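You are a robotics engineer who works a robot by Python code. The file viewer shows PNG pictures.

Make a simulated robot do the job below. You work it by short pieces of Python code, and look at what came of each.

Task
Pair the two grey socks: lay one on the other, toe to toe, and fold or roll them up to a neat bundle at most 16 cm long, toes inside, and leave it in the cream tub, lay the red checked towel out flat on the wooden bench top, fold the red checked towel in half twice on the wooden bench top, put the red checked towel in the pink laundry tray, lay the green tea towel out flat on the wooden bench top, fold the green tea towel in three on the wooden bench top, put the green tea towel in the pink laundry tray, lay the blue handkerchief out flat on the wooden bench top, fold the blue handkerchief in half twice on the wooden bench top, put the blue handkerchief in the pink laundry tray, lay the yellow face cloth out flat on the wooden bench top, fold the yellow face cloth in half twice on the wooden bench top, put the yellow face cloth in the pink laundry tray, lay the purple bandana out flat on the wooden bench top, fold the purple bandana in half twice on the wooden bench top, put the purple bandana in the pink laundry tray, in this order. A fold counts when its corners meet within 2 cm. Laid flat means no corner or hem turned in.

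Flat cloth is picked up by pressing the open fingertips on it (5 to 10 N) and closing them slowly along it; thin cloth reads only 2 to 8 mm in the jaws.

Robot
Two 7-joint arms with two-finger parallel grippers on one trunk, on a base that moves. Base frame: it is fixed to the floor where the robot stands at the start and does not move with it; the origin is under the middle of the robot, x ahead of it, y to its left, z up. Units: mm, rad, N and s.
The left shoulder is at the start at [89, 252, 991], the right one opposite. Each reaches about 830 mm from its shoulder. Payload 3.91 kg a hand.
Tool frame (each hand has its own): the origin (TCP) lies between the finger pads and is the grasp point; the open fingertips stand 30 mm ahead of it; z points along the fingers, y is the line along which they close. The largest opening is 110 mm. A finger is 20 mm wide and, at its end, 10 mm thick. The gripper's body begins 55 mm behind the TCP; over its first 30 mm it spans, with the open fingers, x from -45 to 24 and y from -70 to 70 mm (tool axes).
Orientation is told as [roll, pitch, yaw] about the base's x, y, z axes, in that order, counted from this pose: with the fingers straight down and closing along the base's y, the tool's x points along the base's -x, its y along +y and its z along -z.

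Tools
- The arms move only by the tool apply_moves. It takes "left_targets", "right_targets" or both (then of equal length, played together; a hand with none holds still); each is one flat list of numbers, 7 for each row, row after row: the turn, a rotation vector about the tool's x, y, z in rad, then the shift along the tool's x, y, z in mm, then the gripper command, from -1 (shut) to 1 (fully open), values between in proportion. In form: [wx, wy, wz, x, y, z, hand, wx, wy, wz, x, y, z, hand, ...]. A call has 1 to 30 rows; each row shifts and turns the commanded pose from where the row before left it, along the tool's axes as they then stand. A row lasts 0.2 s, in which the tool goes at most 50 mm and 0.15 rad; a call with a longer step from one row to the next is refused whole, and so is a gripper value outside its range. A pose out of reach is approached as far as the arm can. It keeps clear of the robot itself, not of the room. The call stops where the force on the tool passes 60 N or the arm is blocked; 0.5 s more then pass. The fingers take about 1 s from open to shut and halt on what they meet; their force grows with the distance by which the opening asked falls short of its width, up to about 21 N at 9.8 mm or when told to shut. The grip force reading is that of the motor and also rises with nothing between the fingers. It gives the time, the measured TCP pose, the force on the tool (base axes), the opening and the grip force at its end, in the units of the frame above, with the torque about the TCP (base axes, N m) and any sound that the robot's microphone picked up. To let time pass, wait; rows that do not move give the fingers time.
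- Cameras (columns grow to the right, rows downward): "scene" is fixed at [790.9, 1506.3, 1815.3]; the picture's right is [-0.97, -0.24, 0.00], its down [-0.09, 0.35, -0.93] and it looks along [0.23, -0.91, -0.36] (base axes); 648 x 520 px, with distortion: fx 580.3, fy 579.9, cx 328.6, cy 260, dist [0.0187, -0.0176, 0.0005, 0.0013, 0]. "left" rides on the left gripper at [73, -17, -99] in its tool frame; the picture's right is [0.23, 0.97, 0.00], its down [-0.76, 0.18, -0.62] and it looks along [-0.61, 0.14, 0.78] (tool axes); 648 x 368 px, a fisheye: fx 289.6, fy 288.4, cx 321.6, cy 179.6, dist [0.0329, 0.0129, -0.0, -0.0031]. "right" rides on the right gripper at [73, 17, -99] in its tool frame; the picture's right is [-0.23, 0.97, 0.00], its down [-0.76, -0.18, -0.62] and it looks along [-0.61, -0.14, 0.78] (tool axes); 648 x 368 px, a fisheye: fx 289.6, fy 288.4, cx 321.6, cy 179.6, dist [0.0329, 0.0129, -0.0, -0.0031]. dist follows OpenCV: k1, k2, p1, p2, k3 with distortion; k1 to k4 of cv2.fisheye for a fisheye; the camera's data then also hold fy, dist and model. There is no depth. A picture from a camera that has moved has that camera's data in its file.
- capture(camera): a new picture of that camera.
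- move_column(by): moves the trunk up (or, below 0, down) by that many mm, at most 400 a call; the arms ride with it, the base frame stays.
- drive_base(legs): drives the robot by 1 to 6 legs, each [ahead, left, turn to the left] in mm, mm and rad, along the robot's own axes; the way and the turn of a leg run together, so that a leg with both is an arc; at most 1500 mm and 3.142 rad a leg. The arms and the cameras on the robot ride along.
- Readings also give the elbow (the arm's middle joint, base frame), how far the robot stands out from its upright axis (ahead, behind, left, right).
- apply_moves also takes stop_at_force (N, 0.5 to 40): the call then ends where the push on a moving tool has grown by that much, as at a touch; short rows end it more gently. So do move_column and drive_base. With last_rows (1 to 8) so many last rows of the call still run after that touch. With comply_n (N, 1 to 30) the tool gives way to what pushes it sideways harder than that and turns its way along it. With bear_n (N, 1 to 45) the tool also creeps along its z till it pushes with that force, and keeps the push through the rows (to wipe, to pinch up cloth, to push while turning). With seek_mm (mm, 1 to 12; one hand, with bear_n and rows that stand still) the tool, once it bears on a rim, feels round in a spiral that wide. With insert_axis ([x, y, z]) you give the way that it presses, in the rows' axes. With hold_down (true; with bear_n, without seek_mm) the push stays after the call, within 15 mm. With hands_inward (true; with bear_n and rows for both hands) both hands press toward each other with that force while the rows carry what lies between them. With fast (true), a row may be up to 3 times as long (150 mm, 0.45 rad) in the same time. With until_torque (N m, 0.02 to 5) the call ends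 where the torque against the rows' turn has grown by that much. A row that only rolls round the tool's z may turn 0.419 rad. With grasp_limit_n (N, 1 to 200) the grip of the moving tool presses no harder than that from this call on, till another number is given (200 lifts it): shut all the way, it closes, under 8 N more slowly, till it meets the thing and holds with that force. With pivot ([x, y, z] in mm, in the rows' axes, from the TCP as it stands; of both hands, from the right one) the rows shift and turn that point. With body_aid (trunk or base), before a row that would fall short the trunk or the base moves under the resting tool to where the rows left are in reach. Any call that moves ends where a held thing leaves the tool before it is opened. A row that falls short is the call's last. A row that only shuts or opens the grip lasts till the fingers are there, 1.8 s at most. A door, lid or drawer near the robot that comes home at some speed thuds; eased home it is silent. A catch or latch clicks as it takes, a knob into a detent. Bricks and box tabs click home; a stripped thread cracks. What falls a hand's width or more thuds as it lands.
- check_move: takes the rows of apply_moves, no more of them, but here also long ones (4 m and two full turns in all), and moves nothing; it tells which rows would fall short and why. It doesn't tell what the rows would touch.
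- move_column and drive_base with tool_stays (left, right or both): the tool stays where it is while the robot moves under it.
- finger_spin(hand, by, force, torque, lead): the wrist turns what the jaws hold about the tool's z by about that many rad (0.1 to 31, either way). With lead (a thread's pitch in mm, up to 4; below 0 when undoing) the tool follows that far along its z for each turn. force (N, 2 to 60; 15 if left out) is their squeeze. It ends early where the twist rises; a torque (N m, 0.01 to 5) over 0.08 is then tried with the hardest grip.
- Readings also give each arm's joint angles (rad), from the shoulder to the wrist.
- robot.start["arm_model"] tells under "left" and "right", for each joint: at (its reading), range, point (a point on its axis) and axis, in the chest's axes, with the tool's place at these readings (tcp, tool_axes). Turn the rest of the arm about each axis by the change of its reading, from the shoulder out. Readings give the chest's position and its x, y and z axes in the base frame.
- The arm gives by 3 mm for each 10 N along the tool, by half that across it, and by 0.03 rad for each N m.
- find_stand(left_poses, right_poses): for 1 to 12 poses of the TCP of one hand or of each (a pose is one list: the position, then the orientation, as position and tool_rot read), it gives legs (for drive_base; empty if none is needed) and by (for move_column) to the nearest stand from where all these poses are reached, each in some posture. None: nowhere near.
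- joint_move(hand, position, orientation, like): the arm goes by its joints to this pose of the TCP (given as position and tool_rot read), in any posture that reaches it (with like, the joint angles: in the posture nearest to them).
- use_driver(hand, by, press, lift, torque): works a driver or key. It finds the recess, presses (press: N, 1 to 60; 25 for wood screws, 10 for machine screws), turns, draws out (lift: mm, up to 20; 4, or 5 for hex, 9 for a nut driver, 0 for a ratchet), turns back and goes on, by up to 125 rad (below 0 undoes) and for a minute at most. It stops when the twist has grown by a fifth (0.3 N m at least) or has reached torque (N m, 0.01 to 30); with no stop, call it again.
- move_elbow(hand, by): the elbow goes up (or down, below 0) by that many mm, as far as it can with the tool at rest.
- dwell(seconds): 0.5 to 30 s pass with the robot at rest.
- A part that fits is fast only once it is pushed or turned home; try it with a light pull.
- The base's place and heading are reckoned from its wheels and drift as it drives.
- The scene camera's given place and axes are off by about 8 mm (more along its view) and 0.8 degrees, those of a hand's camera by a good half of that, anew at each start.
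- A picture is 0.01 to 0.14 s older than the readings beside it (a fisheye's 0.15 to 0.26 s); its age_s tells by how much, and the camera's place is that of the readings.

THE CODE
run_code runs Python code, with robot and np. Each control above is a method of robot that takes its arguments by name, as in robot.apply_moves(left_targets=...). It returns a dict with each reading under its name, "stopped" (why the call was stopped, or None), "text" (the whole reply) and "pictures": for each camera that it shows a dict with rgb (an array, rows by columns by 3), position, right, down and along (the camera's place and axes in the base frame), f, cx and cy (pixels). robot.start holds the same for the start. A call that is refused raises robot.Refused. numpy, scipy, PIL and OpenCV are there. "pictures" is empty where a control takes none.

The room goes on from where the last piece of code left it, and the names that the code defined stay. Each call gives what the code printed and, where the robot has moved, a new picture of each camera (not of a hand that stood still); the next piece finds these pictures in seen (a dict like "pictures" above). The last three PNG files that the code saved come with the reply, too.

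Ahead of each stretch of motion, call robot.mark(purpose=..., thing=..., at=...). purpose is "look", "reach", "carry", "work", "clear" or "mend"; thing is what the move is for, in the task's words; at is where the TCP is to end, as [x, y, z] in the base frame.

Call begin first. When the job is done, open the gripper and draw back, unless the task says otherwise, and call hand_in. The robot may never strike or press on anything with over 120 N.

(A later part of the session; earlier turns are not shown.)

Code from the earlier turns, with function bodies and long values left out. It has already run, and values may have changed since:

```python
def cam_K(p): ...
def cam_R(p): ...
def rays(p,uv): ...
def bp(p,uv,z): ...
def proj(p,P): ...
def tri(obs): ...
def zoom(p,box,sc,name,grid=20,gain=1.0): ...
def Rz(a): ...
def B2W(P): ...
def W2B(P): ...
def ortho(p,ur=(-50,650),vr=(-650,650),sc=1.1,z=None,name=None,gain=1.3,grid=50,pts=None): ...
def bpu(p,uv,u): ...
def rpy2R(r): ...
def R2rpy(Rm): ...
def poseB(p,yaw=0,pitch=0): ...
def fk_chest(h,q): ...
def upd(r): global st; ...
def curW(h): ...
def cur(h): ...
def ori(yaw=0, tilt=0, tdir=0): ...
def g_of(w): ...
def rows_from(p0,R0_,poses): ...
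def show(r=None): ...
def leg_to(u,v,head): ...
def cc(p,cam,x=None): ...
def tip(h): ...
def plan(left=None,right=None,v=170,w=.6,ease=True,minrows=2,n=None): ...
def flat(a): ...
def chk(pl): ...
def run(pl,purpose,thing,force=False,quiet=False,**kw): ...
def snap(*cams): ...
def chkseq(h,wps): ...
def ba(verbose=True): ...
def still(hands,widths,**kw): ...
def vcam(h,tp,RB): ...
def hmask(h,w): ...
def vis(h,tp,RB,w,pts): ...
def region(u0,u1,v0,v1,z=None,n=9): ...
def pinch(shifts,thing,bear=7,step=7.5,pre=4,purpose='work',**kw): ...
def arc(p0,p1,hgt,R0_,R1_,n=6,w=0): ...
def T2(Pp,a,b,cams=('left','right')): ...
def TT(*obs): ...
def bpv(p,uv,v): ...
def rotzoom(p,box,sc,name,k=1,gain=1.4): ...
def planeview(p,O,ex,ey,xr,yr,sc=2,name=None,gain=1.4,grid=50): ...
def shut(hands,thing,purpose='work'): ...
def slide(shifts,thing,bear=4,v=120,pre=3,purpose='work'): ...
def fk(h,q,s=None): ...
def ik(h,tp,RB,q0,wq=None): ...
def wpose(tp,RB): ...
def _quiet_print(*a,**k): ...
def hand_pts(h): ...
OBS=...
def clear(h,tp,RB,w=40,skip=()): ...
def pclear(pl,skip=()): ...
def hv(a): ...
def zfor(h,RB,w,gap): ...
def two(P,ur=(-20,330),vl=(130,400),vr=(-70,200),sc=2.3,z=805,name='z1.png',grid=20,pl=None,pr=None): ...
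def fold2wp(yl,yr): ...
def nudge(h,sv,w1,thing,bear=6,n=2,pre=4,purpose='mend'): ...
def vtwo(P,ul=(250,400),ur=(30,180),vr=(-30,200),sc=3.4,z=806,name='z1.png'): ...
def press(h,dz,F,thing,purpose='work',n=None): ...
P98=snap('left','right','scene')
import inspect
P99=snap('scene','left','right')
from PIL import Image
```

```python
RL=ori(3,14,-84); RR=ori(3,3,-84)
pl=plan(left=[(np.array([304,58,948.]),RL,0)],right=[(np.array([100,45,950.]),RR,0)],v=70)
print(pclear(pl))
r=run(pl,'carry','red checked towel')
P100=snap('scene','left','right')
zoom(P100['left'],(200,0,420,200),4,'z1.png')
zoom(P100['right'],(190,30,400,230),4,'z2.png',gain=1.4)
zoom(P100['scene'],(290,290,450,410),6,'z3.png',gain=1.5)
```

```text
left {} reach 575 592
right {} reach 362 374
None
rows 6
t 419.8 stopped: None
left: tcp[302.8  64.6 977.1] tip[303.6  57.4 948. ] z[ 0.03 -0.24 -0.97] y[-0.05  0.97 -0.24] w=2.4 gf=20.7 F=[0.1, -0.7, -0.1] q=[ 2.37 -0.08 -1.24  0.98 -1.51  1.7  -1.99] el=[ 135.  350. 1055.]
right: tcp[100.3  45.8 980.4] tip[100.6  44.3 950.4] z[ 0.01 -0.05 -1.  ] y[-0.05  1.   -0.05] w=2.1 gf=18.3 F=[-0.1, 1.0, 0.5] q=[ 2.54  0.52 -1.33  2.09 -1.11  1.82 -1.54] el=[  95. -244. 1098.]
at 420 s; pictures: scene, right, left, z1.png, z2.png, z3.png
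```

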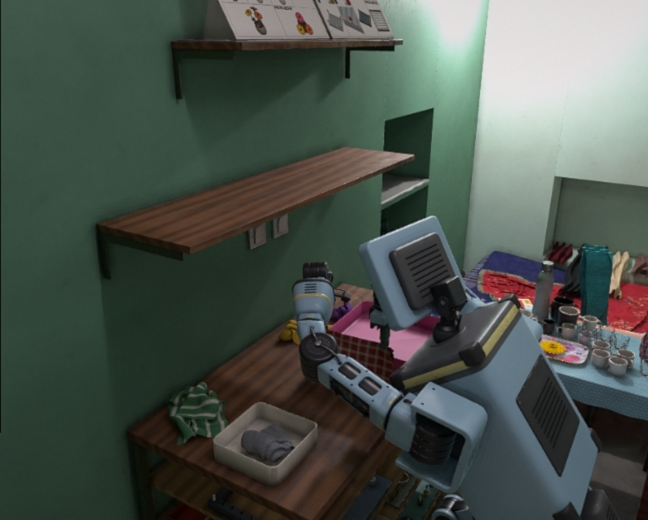

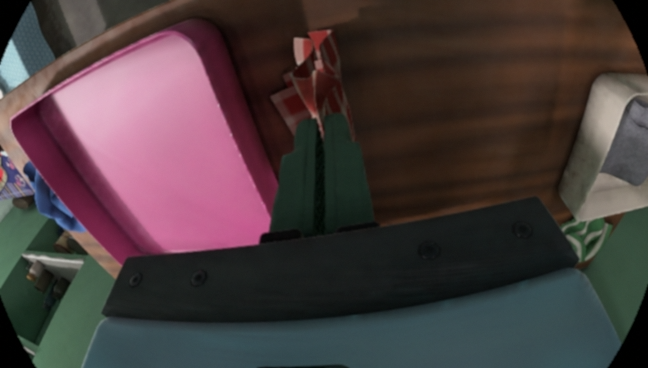

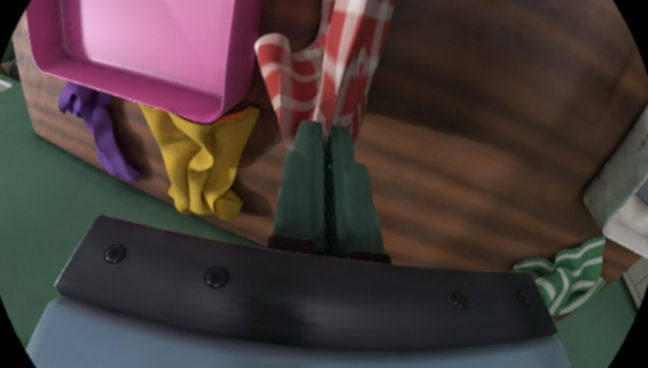

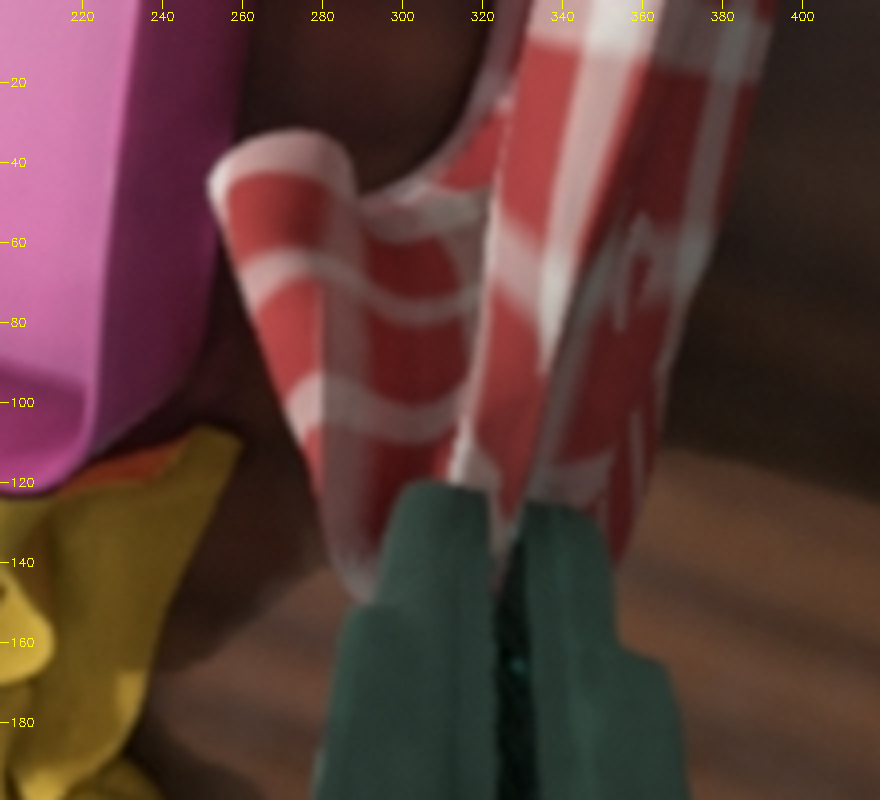

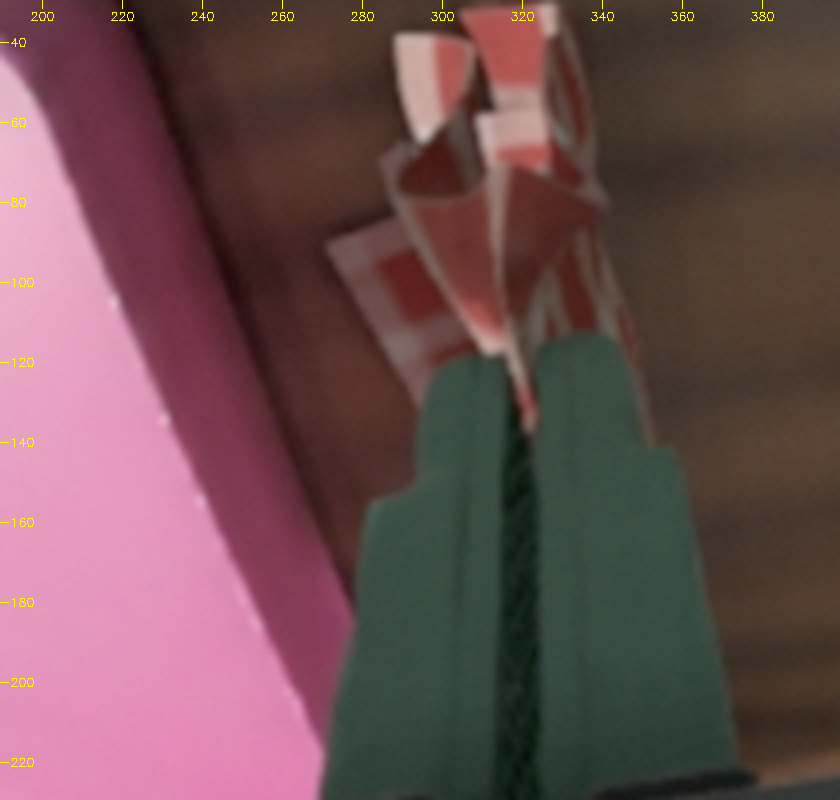

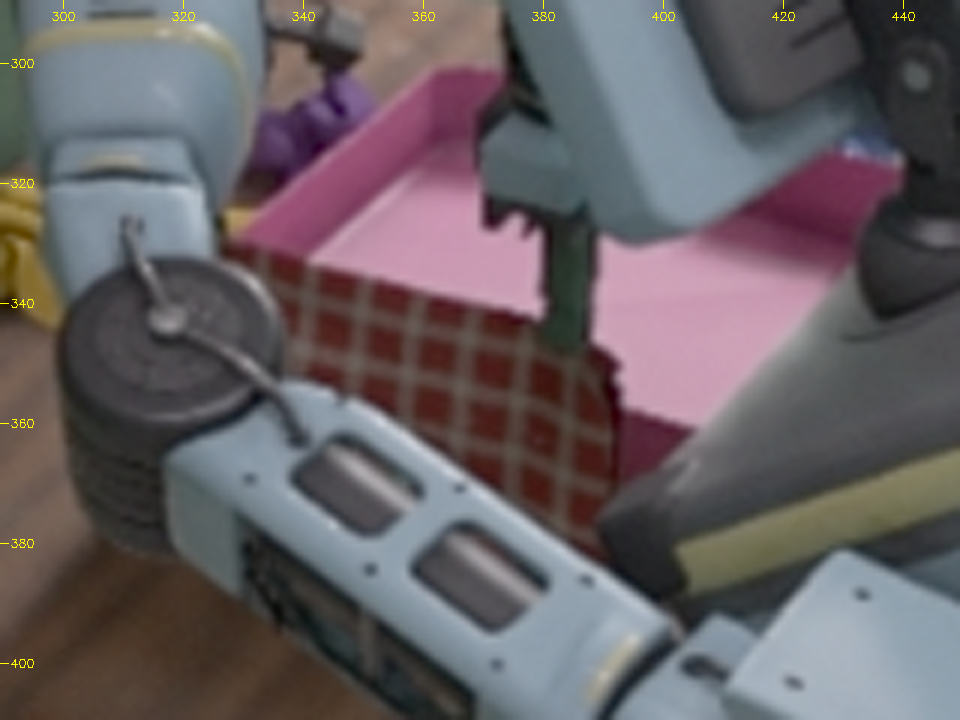

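```python
pr=cc(P100['right'],'right'); pl_=cc(P100['left'],'left')
for uv in [(272,90),(285,70),(289,38),(306,33),(329,31),(310,58),(290,77),(341,80),(315,71)]:
    print(uv,[np.round(bp(pr,uv,z)) for z in (803,830,860,900,930)])
for uv in [(252,45),(270,33),(290,50),(285,140)]:
    print('L',uv,[np.round(bp(pl_,uv,z)) for z in (803,830,860,900,930)])
zoom(P100['right'],(260,20,360,140),8,'z2.png',gain=1.8)
```

```text
(272, 90) [array([[1013.,  -68.,  803.]]), array([[1007.,  -57.,  830.]]), array([[999., -46., 860.]]), array([[989., -30., 900.]]), array([[981., -18., 930.]])]
(285, 70) [array([[1001.,  -45.,  803.]]), array([[995., -37., 830.]]), array([[989., -27., 860.]]), array([[981., -15., 900.]]), array([[975.,  -5., 930.]])]
(289, 38) [array([[975., -25., 803.]]), array([[972., -19., 830.]]), array([[968., -12., 860.]]), array([[964.,  -2., 900.]]), array([[960.,   5., 930.]])]
(306, 33) [array([[978.,  -9., 803.]]), array([[975.,  -4., 830.]]), array([[971.,   1., 860.]]), array([[966.,   9., 900.]]), array([[962.,  14., 930.]])]
(329, 31) [array([[986.,  11., 803.]]), array([[982.,  14., 830.]]), array([[977.,  17., 860.]]), array([[971.,  22., 900.]]), array([[966.,  25., 930.]])]
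(310, 58) [array([[1002.,  -17.,  803.]]), array([[996., -12., 830.]]), array([[990.,  -5., 860.]]), array([[981.,   3., 900.]]), array([[975.,  10., 930.]])]
(290, 77) [array([[1010.,  -44.,  803.]]), array([[1003.,  -36.,  830.]]), array([[996., -27., 860.]]), array([[987., -14., 900.]]), array([[979.,  -5., 930.]])]
(341, 80) [array([[1035.,   -1.,  803.]]), array([[1026.,    4.,  830.]]), array([[1016.,    8.,  860.]]), array([[1003.,   14.,  900.]]), array([[993.,  19., 930.]])]
(315, 71) [array([[1016.,  -19.,  803.]]), array([[1009.,  -13.,  830.]]), array([[1001.,   -7.,  860.]]), array([[990.,   2., 900.]]), array([[982.,   9., 930.]])]
L (252, 45) [array([[1184., -151.,  803.]]), array([[1179., -138.,  830.]]), array([[1174., -123.,  860.]]), array([[1167., -102.,  900.]]), array([[1162.,  -87.,  930.]])]
L (270, 33) [array([[1173., -131.,  803.]]), array([[1169., -119.,  830.]]), array([[1165., -106.,  860.]]), array([[1160.,  -89.,  900.]]), array([[1156.,  -76.,  930.]])]
L (290, 50) [array([[1190., -112.,  803.]]), array([[1185., -102.,  830.]]), array([[1179.,  -91.,  860.]]), array([[1171.,  -77.,  900.]]), array([[1165.,  -66.,  930.]])]
L (285, 140) [array([[1291., -125.,  803.]]), array([[1275., -114.,  830.]]), array([[1258., -102.,  860.]]), array([[1235.,  -85.,  900.]]), array([[1218.,  -73.,  930.]])]
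at 420 s; pictures: z2.png
```

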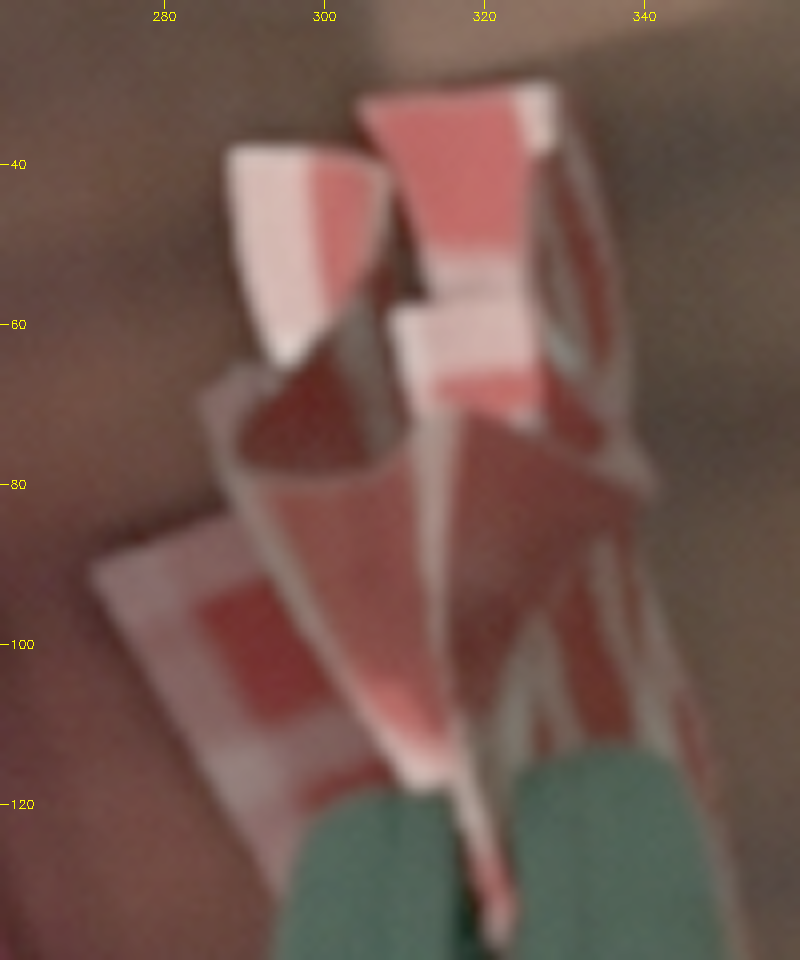

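```python
def bb(p,uv,z): return np.round(W2B(bp(p,uv,z)[0]))
for uv in [(272,90),(285,70),(289,38),(296,65),(306,33),(329,31),(310,58),(290,77),(341,80),(315,71)]:
    print(uv,[bb(pr,uv,z).tolist() for z in (803,830,860,900,930)])
for uv in [(252,45),(270,33),(290,50),(285,140)]:
    print('L',uv,[bb(pl_,uv,z).tolist() for z in (803,830,860,900,930)])
pr0=cc(P99['right'],'right')
for uv in [(215,74),(228,84),(221,89),(243,62)]:
    print('prev',uv,[bb(pr0,uv,z).tolist() for z in (803,815,830)])
print(W2B(np.array(pr['position'])))
```

```text
(272, 90) [[126.0, -20.0, 803.0], [116.0, -11.0, 830.0], [105.0, -2.0, 860.0], [91.0, 10.0, 900.0], [80.0, 19.0, 930.0]]
(285, 70) [[107.0, -1.0, 803.0], [99.0, 5.0, 830.0], [90.0, 13.0, 860.0], [79.0, 22.0, 900.0], [70.0, 29.0, 930.0]]
(289, 38) [[76.0, 10.0, 803.0], [71.0, 16.0, 830.0], [66.0, 21.0, 860.0], [59.0, 29.0, 900.0], [53.0, 35.0, 930.0]]
(296, 65) [[104.0, 11.0, 803.0], [96.0, 16.0, 830.0], [88.0, 22.0, 860.0], [77.0, 30.0, 900.0], [68.0, 36.0, 930.0]]
(306, 33) [[74.0, 27.0, 803.0], [70.0, 31.0, 830.0], [65.0, 35.0, 860.0], [58.0, 40.0, 900.0], [53.0, 44.0, 930.0]]
(329, 31) [[76.0, 48.0, 803.0], [71.0, 50.0, 830.0], [66.0, 52.0, 860.0], [59.0, 54.0, 900.0], [54.0, 56.0, 930.0]]
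(310, 58) [[99.0, 26.0, 803.0], [92.0, 30.0, 830.0], [84.0, 34.0, 860.0], [74.0, 39.0, 900.0], [66.0, 44.0, 930.0]]
(290, 77) [[115.0, 2.0, 803.0], [107.0, 8.0, 830.0], [97.0, 15.0, 860.0], [84.0, 24.0, 900.0], [75.0, 31.0, 930.0]]
(341, 80) [[127.0, 52.0, 803.0], [117.0, 53.0, 830.0], [106.0, 54.0, 860.0], [92.0, 56.0, 900.0], [81.0, 58.0, 930.0]]
(315, 71) [[113.0, 28.0, 803.0], [105.0, 32.0, 830.0], [96.0, 36.0, 860.0], [83.0, 41.0, 900.0], [74.0, 45.0, 930.0]]
L (252, 45) [[313.0, -49.0, 803.0], [304.0, -38.0, 830.0], [295.0, -25.0, 860.0], [283.0, -7.0, 900.0], [274.0, 6.0, 930.0]]
L (270, 33) [[296.0, -33.0, 803.0], [289.0, -23.0, 830.0], [282.0, -12.0, 860.0], [272.0, 3.0, 900.0], [265.0, 14.0, 930.0]]
L (290, 50) [[307.0, -10.0, 803.0], [299.0, -2.0, 830.0], [291.0, 6.0, 860.0], [279.0, 18.0, 900.0], [270.0, 26.0, 930.0]]
L (285, 140) [[407.0, 7.0, 803.0], [389.0, 13.0, 830.0], [369.0, 20.0, 860.0], [343.0, 29.0, 900.0], [323.0, 35.0, 930.0]]
prev (215, 74) [[83.0, -32.0, 803.0], [80.0, -26.0, 815.0], [77.0, -19.0, 830.0]]
prev (228, 84) [[95.0, -24.0, 803.0], [91.0, -18.0, 815.0], [87.0, -11.0, 830.0]]
prev (221, 89) [[98.0, -32.0, 803.0], [94.0, -25.0, 815.0], [89.0, -18.0, 830.0]]
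prev (243, 62) [[79.0, -5.0, 803.0], [76.0, -0.0, 815.0], [73.0, 6.0, 830.0]]
[  26.9681547    64.70816715 1078.5057467 ]
at 420 s; pictures: none, as the robot has not moved
```

```python
RL2=ori(3,3,-84)
pl=plan(left=[(np.array([304,92,926.]),ori(3,11,-84),0),(np.array([304,142,884.]),ori(3,8,-84),0),(np.array([304,186,838.]),ori(3,5,-84),0),(np.array([304,208,812.]),RL2,0)],
        right=[(np.array([100,80,926.]),RR,0),(np.array([100,130,884.]),RR,0),(np.array([100,174,838.]),RR,0),(np.array([100,196,812.]),RR,0)],v=90)
print(pclear(pl)); 
r=run(pl,'mend','red checked towel')
P101=snap('scene','left','right')
ortho(cc(P101['right'],'right'),(20,300),(-60,260),3,805,'z1.png',1.5,20)
ortho(cc(P101['left'],'left'),(160,420),(-60,260),3,805,'z2.png',1.3,20)
```

```text
left {'ftip': 10.4} reach 525 590
right {'ftip': 10.4} reach 374 425
None
rows 13
t 424.3 stopped: None
left: tcp[304.4 210.4 841.3] tip[304.5 208.8 811.3] z[ 0.   -0.05 -1.  ] y[-0.05  1.   -0.05] w=2.4 gf=20.9 F=[-0.3, -0.4, 0.8] q=[ 2.16  0.31 -1.38  1.41 -1.62  1.69 -2.  ] el=[137. 477. 983.]
right: tcp[100.1 198.5 840.8] tip[100.2 197.  810.8] z[ 0.   -0.05 -1.  ] y[-0.05  1.   -0.05] w=2.1 gf=18.9 F=[-0.7, -0.1, 1.2] q=[ 2.35  0.08 -1.58  1.88 -1.42  1.58 -1.38] el=[ 143.  -94. 1040.]
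at 424 s; pictures: scene, right, left, z1.png, z2.png
```

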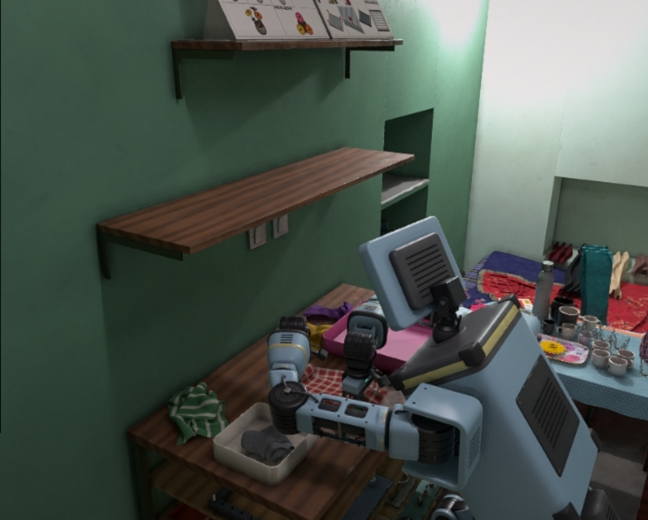

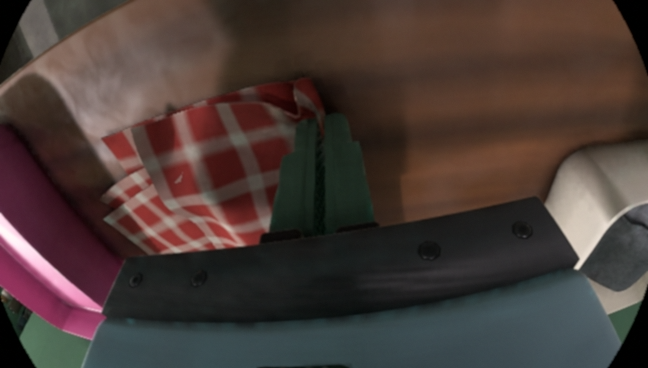

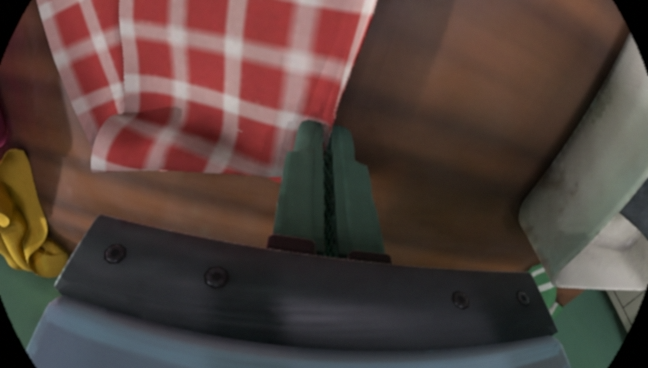

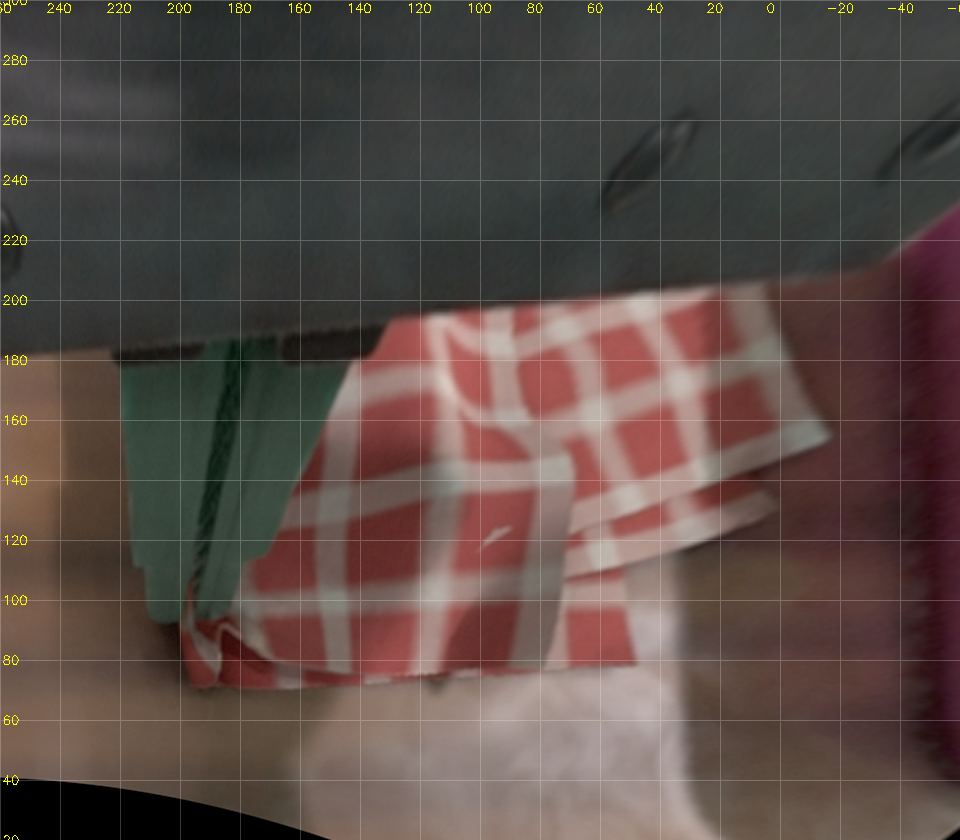

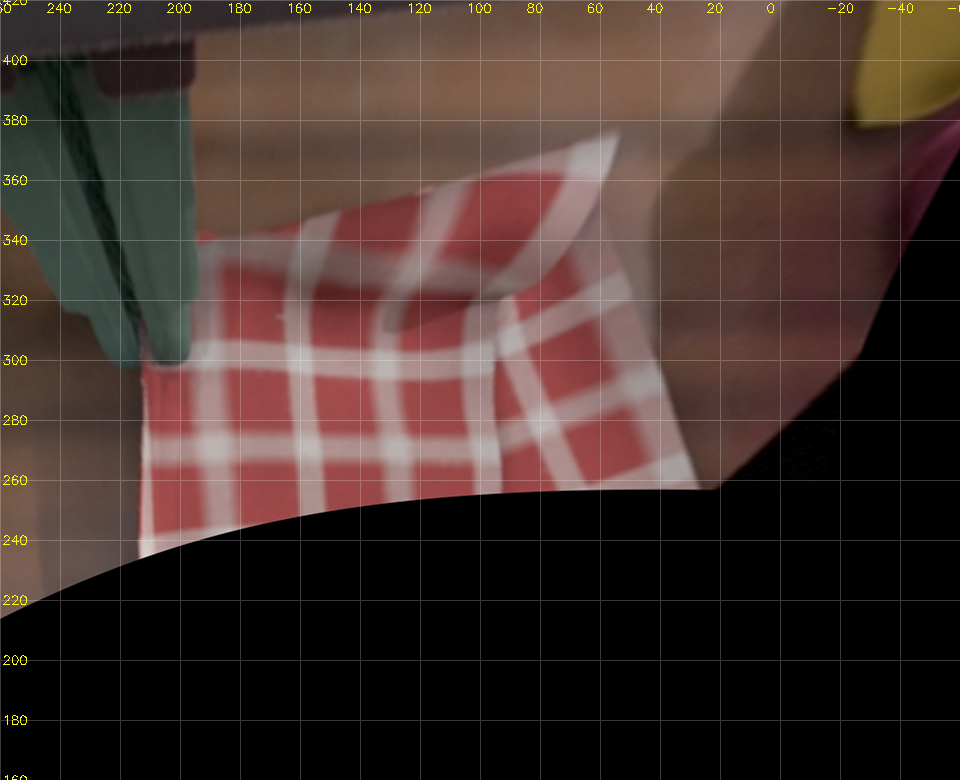

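```python
RA=ori(18,0,0)
pl=plan(right=[(np.array([100,201,811.]),RR,18)],n=2)
pl2=None
r=run(pl,'mend','red checked towel',quiet=True)
pl=plan(right=[(np.array([100,200,840.]),RR,26),(np.array([115,110,880.]),ori(10,0,0),34),(np.array([132,22,862.]),RA,34)],v=170)
print(pclear(pl))
r=run(pl,'mend','red checked towel')
P102=snap('right','left')
ortho(cc(P102['right'],'right'),(40,240),(-50,230),3.4,803,'z1.png',1.5,20)
ortho(cc(P101['right'],'right'),(40,240),(-50,230),3.4,803,'z2.png',1.5,20)
```

```text
right {'ftip': 19.6, 'trayL': 38} reach 356 431
None
rows 8
t 427.6 stopped: None
left: tcp[304.4 209.9 841.5] tip[304.5 208.3 811.5] z[ 0.   -0.05 -1.  ] y[-0.05  1.   -0.05] w=2.4 gf=21.5 F=[-0.7, 0.0, 0.7] q=[ 2.16  0.31 -1.38  1.41 -1.62  1.69 -2.  ] el=[135. 475. 983.]
right: tcp[129.   22.2 893.6] tip[129.2  22.1 863.6] z[ 0.01 -0.   -1.  ] y[-0.3   0.95 -0.  ] w=34.1 gf=0.0 F=[0.4, 0.1, -0.6] q=[ 2.35  0.65 -1.43  2.17 -1.34  1.7  -1.9 ] el=[  91. -283. 1040.]
at 428 s; pictures: scene, right, z1.png, z2.png
```

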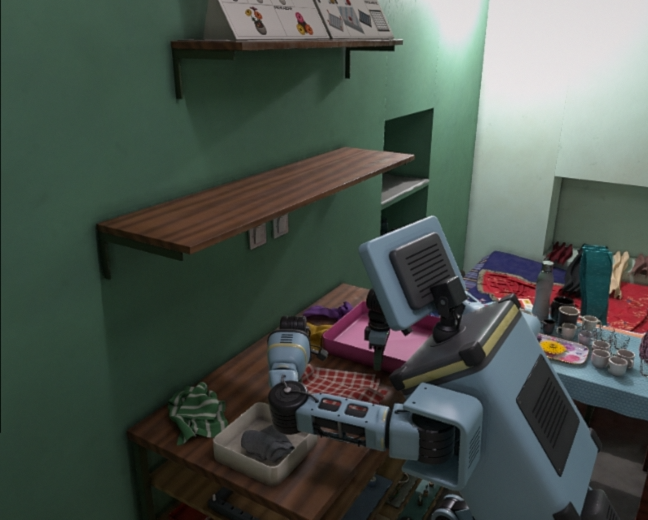

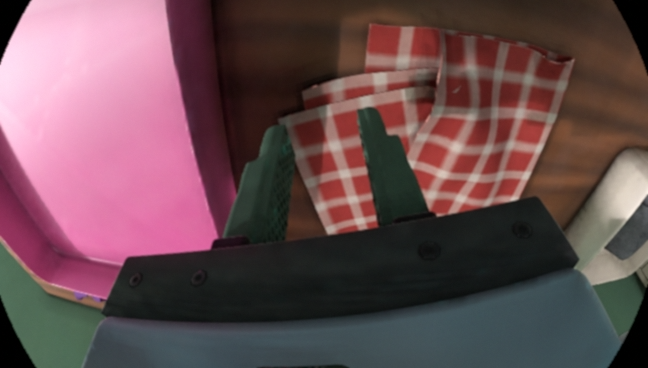

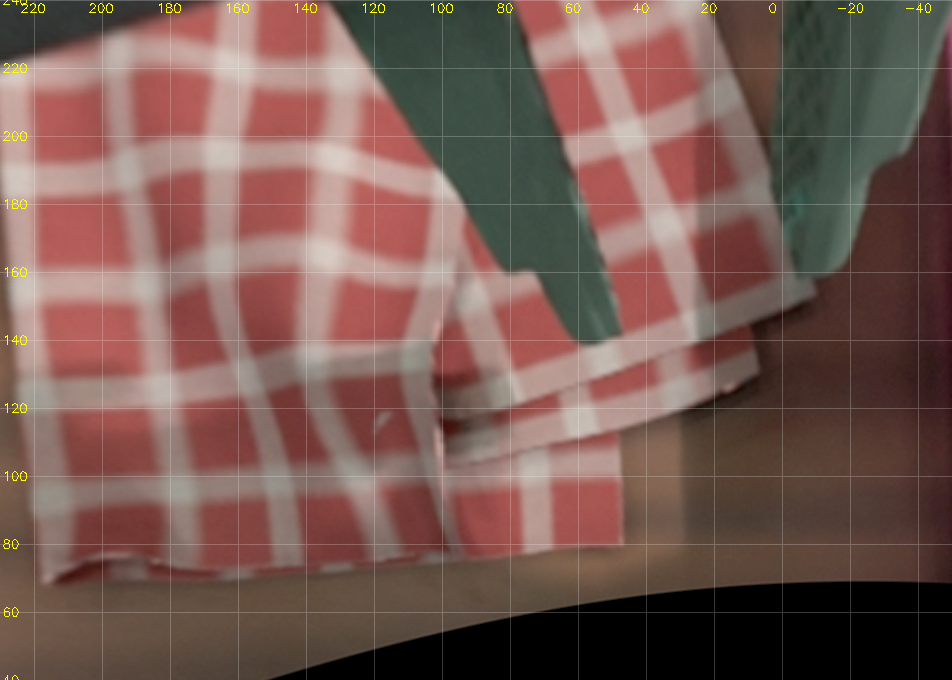

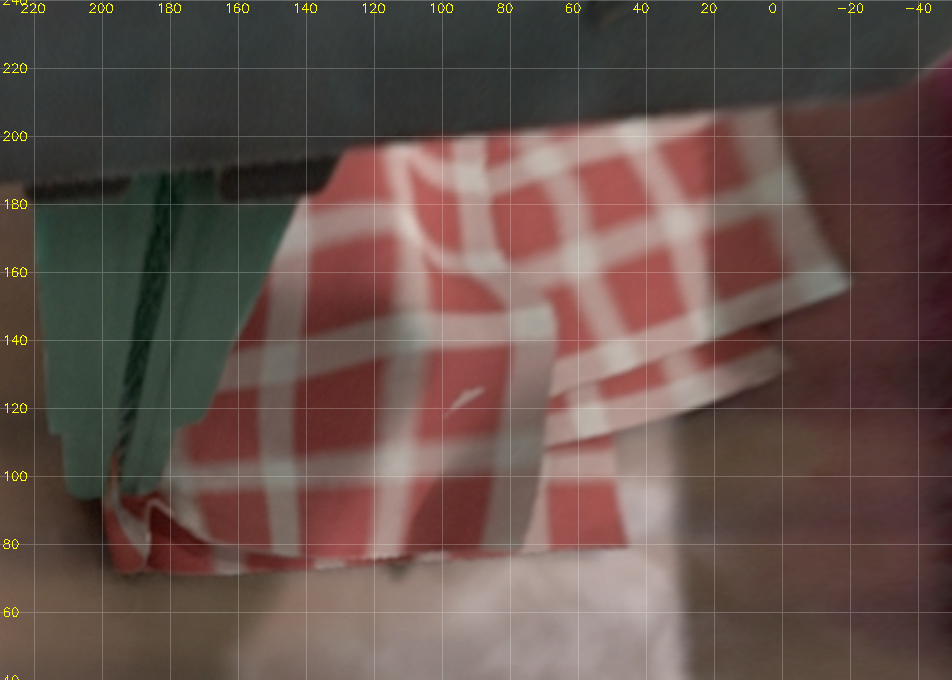

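```python
import dis,io,contextlib
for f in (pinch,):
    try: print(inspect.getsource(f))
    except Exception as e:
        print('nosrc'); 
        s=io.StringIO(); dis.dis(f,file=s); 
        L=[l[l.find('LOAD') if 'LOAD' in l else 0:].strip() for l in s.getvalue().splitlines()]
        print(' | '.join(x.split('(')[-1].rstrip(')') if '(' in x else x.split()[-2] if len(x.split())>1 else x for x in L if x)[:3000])
```

```text
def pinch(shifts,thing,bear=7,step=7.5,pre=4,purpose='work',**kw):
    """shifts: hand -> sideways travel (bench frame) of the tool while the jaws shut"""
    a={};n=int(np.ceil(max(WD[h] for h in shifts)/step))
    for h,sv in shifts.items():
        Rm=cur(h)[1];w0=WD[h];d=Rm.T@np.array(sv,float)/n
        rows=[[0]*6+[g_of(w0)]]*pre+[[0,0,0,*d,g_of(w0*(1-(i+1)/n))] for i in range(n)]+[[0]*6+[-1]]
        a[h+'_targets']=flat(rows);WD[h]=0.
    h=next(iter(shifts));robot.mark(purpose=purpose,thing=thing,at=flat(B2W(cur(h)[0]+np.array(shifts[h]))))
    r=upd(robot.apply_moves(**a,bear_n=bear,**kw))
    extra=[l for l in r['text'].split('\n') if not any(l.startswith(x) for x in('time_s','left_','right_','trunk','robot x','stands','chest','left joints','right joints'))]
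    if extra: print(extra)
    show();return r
at 428 s; pictures: none, as the robot has not moved
```

```python
RA=ori(16,0,0); e1=np.array([-np.sin(np.radians(16)),np.cos(np.radians(16)),0])
pl=plan(right=[(np.array([125.5,21.5,806.]),RA,38)],v=110)
r=run(pl,'mend','red checked towel',quiet=True)
pinch({'right':e1*19},'red checked towel',purpose='mend')
p0=tip('right')
pl=plan(right=[(p0+[-6,4,30],RA,0)],v=80)
r=run(pl,'mend','red checked towel')
P103=snap('right','left')
ortho(cc(P103['right'],'right'),(40,240),(-50,230),3.4,803,'z1.png',1.5,20)
zoom(P103['right'],(220,20,460,220),4,'z2.png',gain=1.4)
```

```text
t 432.0 stopped: None
left: tcp[304.6 209.6 842.3] tip[304.7 208.  812.3] z[ 0.   -0.05 -1.  ] y[-0.05  1.   -0.05] w=2.4 gf=21.1 F=[0.2, -0.1, -0.4] q=[ 2.16  0.31 -1.38  1.41 -1.62  1.69 -2.  ] el=[138. 476. 983.]
right: tcp[121.5  40.3 831.6] tip[121.4  40.3 801.6] z[-0.  0. -1.] y[-0.28  0.96  0.  ] w=2.0 gf=21.0 F=[-0.3, -0.9, 8.8] q=[ 2.25  0.61 -1.52  2.21 -1.49  1.61 -1.82] el=[ 105. -265. 1008.]
rows 4
t 433.2 stopped: None
left: tcp[304.8 209.7 842.2] tip[304.9 208.1 812.2] z[ 0.   -0.05 -1.  ] y[-0.05  1.   -0.05] w=2.4 gf=21.3 F=[-0.8, -0.5, 0.3] q=[ 2.16  0.31 -1.38  1.41 -1.62  1.69 -2.  ] el=[138. 476. 983.]
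right: tcp[113.7  43.  860.6] tip[113.6  43.  830.6] z[-0.  0. -1.] y[-0.27  0.96  0.  ] w=2.0 gf=20.7 F=[-0.1, -0.1, -0.3] q=[ 2.3   0.6  -1.47  2.21 -1.41  1.65 -1.78] el=[ 102. -265. 1022.]
at 433 s; pictures: scene, right, z1.png, z2.png
```

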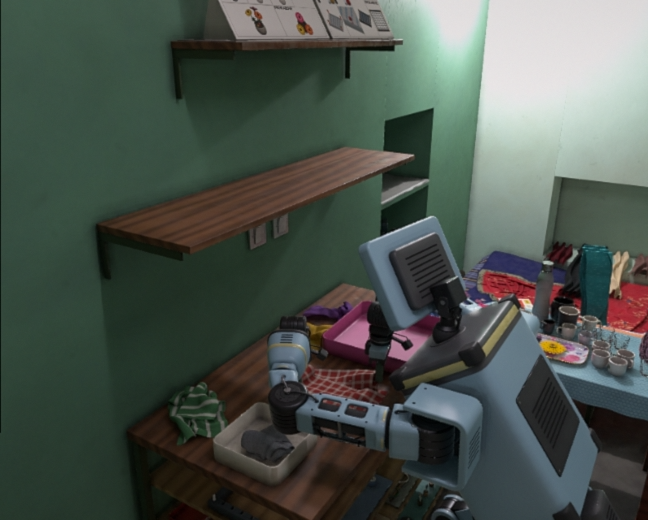

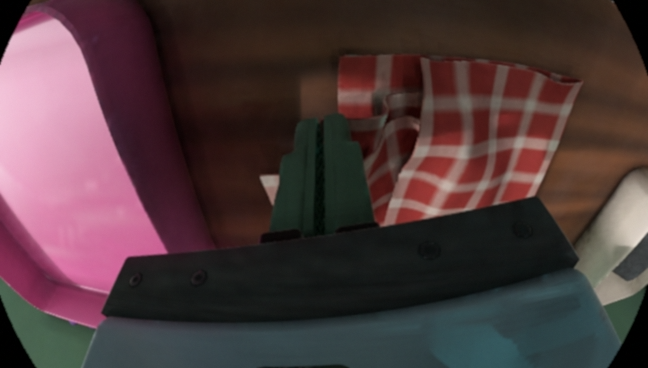

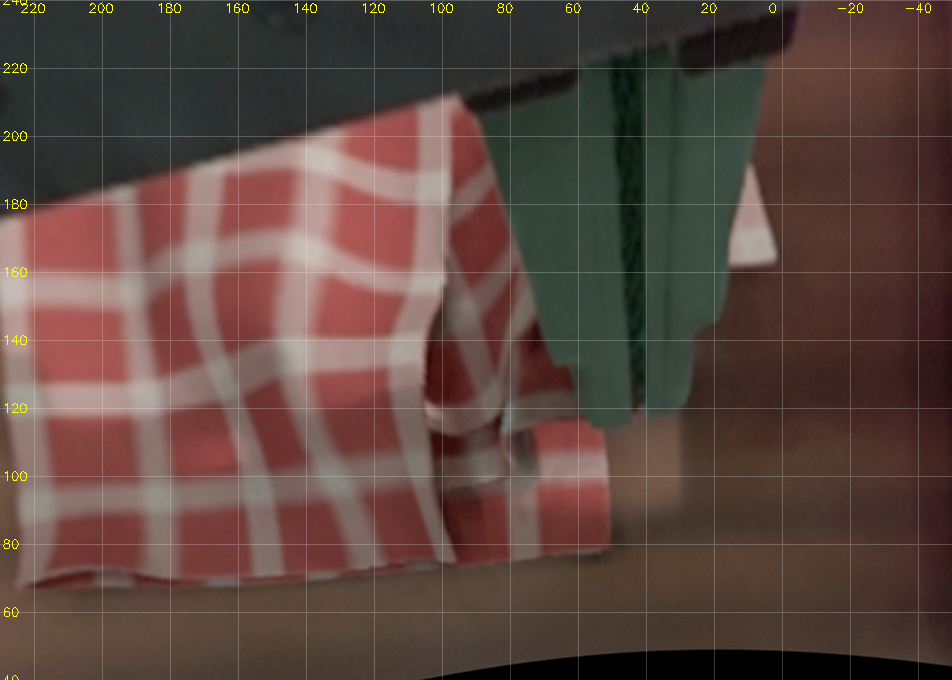

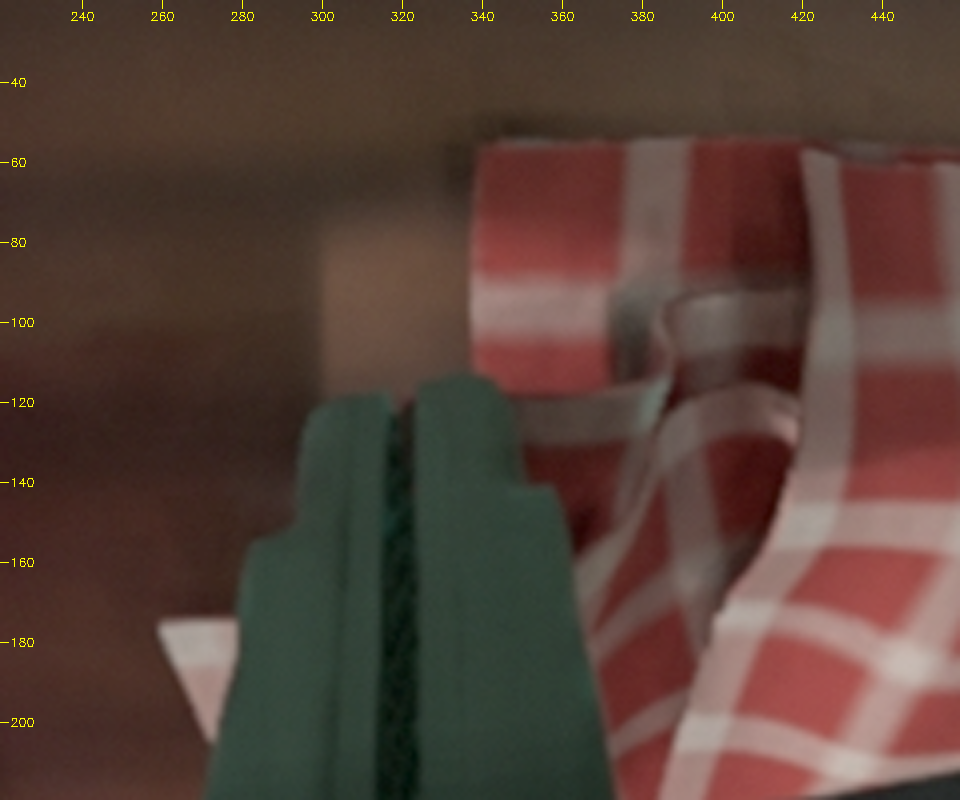

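```python
pl=plan(right=[(np.array([98,62,848.]),ori(10,0,0),0),(np.array([80,88,838.]),ori(4,0,0),0)],v=70)
r=run(pl,'mend','red checked towel')
P104=snap('right','left')
ortho(cc(P104['right'],'right'),(20,220),(-30,250),3.4,803,'z1.png',1.5,20)
zoom(P104['right'],(220,20,460,220),4,'z2.png',gain=1.4)
ortho(cc(P104['left'],'left'),(230,420),(-30,250),3.4,805,'z3.png',1.3,20)
```

```text
rows 7
t 435.2 stopped: None
left: tcp[304.9 209.6 841.9] tip[305.  208.  811.9] z[ 0.   -0.05 -1.  ] y[-0.05  1.   -0.05] w=2.4 gf=20.6 F=[0.6, 0.0, -1.0] q=[ 2.17  0.31 -1.38  1.41 -1.61  1.7  -2.  ] el=[139. 476. 984.]
right: tcp[ 82.   88.5 867.9] tip[ 82.   88.4 837.9] z[ 0. -0. -1.] y[-0.08  1.   -0.  ] w=2.0 gf=21.1 F=[0.0, 0.1, 0.5] q=[ 2.35  0.44 -1.48  2.23 -1.37  1.62 -1.41] el=[ 123. -217. 1039.]
at 436 s; pictures: scene, right, z1.png, z2.png, z3.png
```

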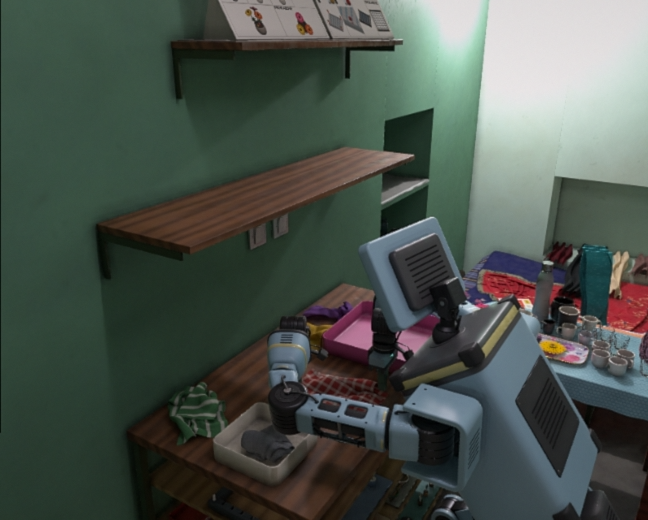

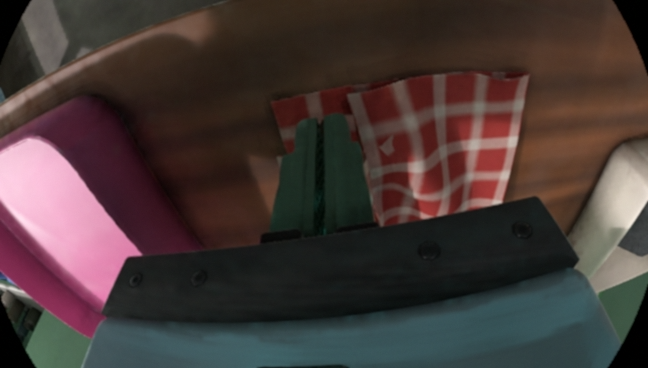

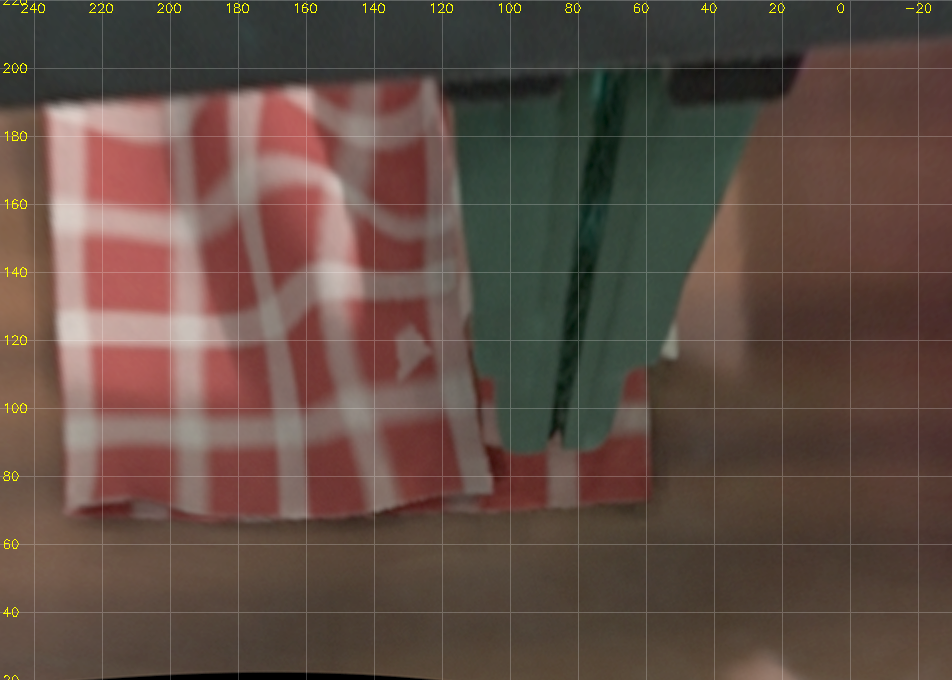

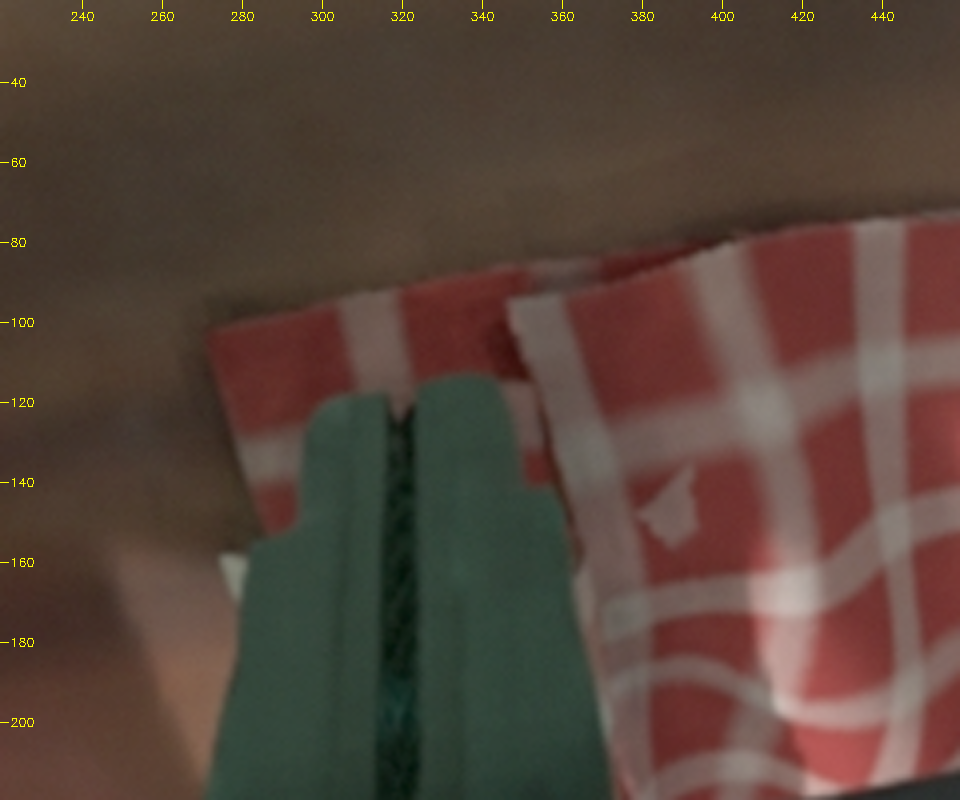

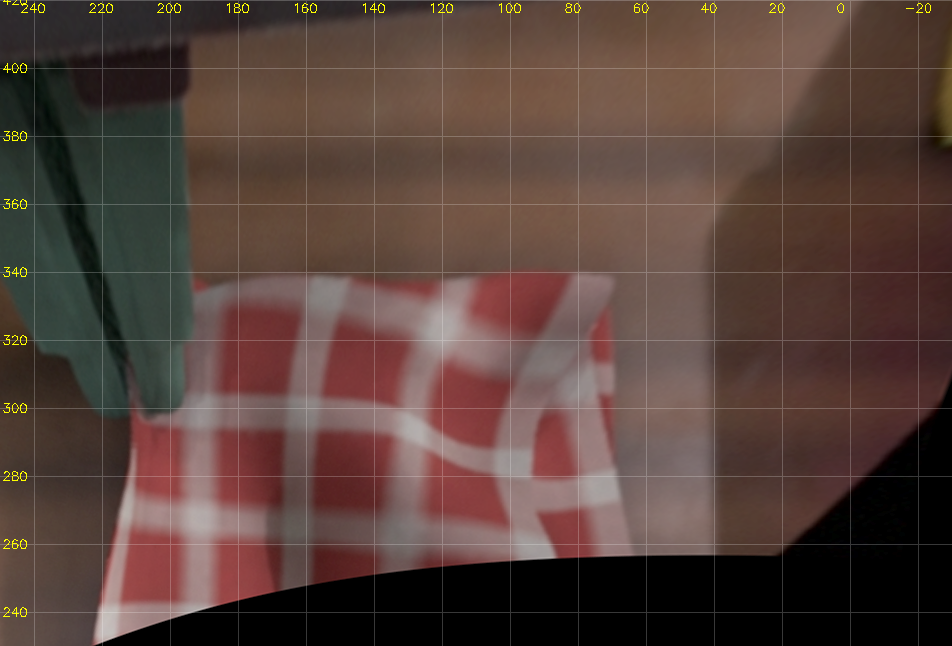

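```python
R4=ori(3,0,0)
pl=plan(right=[(np.array([76,87,815.]),R4,0),(np.array([74,95,805.]),R4,0)],v=60)
r=run(pl,'mend','red checked towel',quiet=True)
pl=plan(right=[(np.array([75,77,805.]),R4,36),(np.array([76,72,850.]),R4,36)],v=70)
r=run(pl,'mend','red checked towel')
P105=snap('right','left')
ortho(cc(P105['right'],'right'),(20,220),(-30,250),3.4,803,'z1.png',1.5,20)
zoom(P105['right'],(220,20,460,220),4,'z2.png',gain=1.4)
```

```text
rows 7
t 438.9 stopped: None
left: tcp[304.7 209.6 842. ] tip[304.8 208.  812. ] z[ 0.   -0.05 -1.  ] y[-0.05  1.   -0.05] w=2.4 gf=21.1 F=[0.0, 0.0, 0.1] q=[ 2.16  0.31 -1.38  1.4  -1.62  1.69 -2.  ] el=[136. 477. 985.]
right: tcp[ 75.4  71.7 878.6] tip[ 75.4  71.9 848.6] z[-0.  0. -1.] y[-0.05  1.    0.  ] w=36.1 gf=0.1 F=[0.1, 0.4, -0.1] q=[ 2.36  0.49 -1.45  2.27 -1.34  1.63 -1.4 ] el=[ 121. -232. 1042.]
at 439 s; pictures: scene, right, z1.png, z2.png
```

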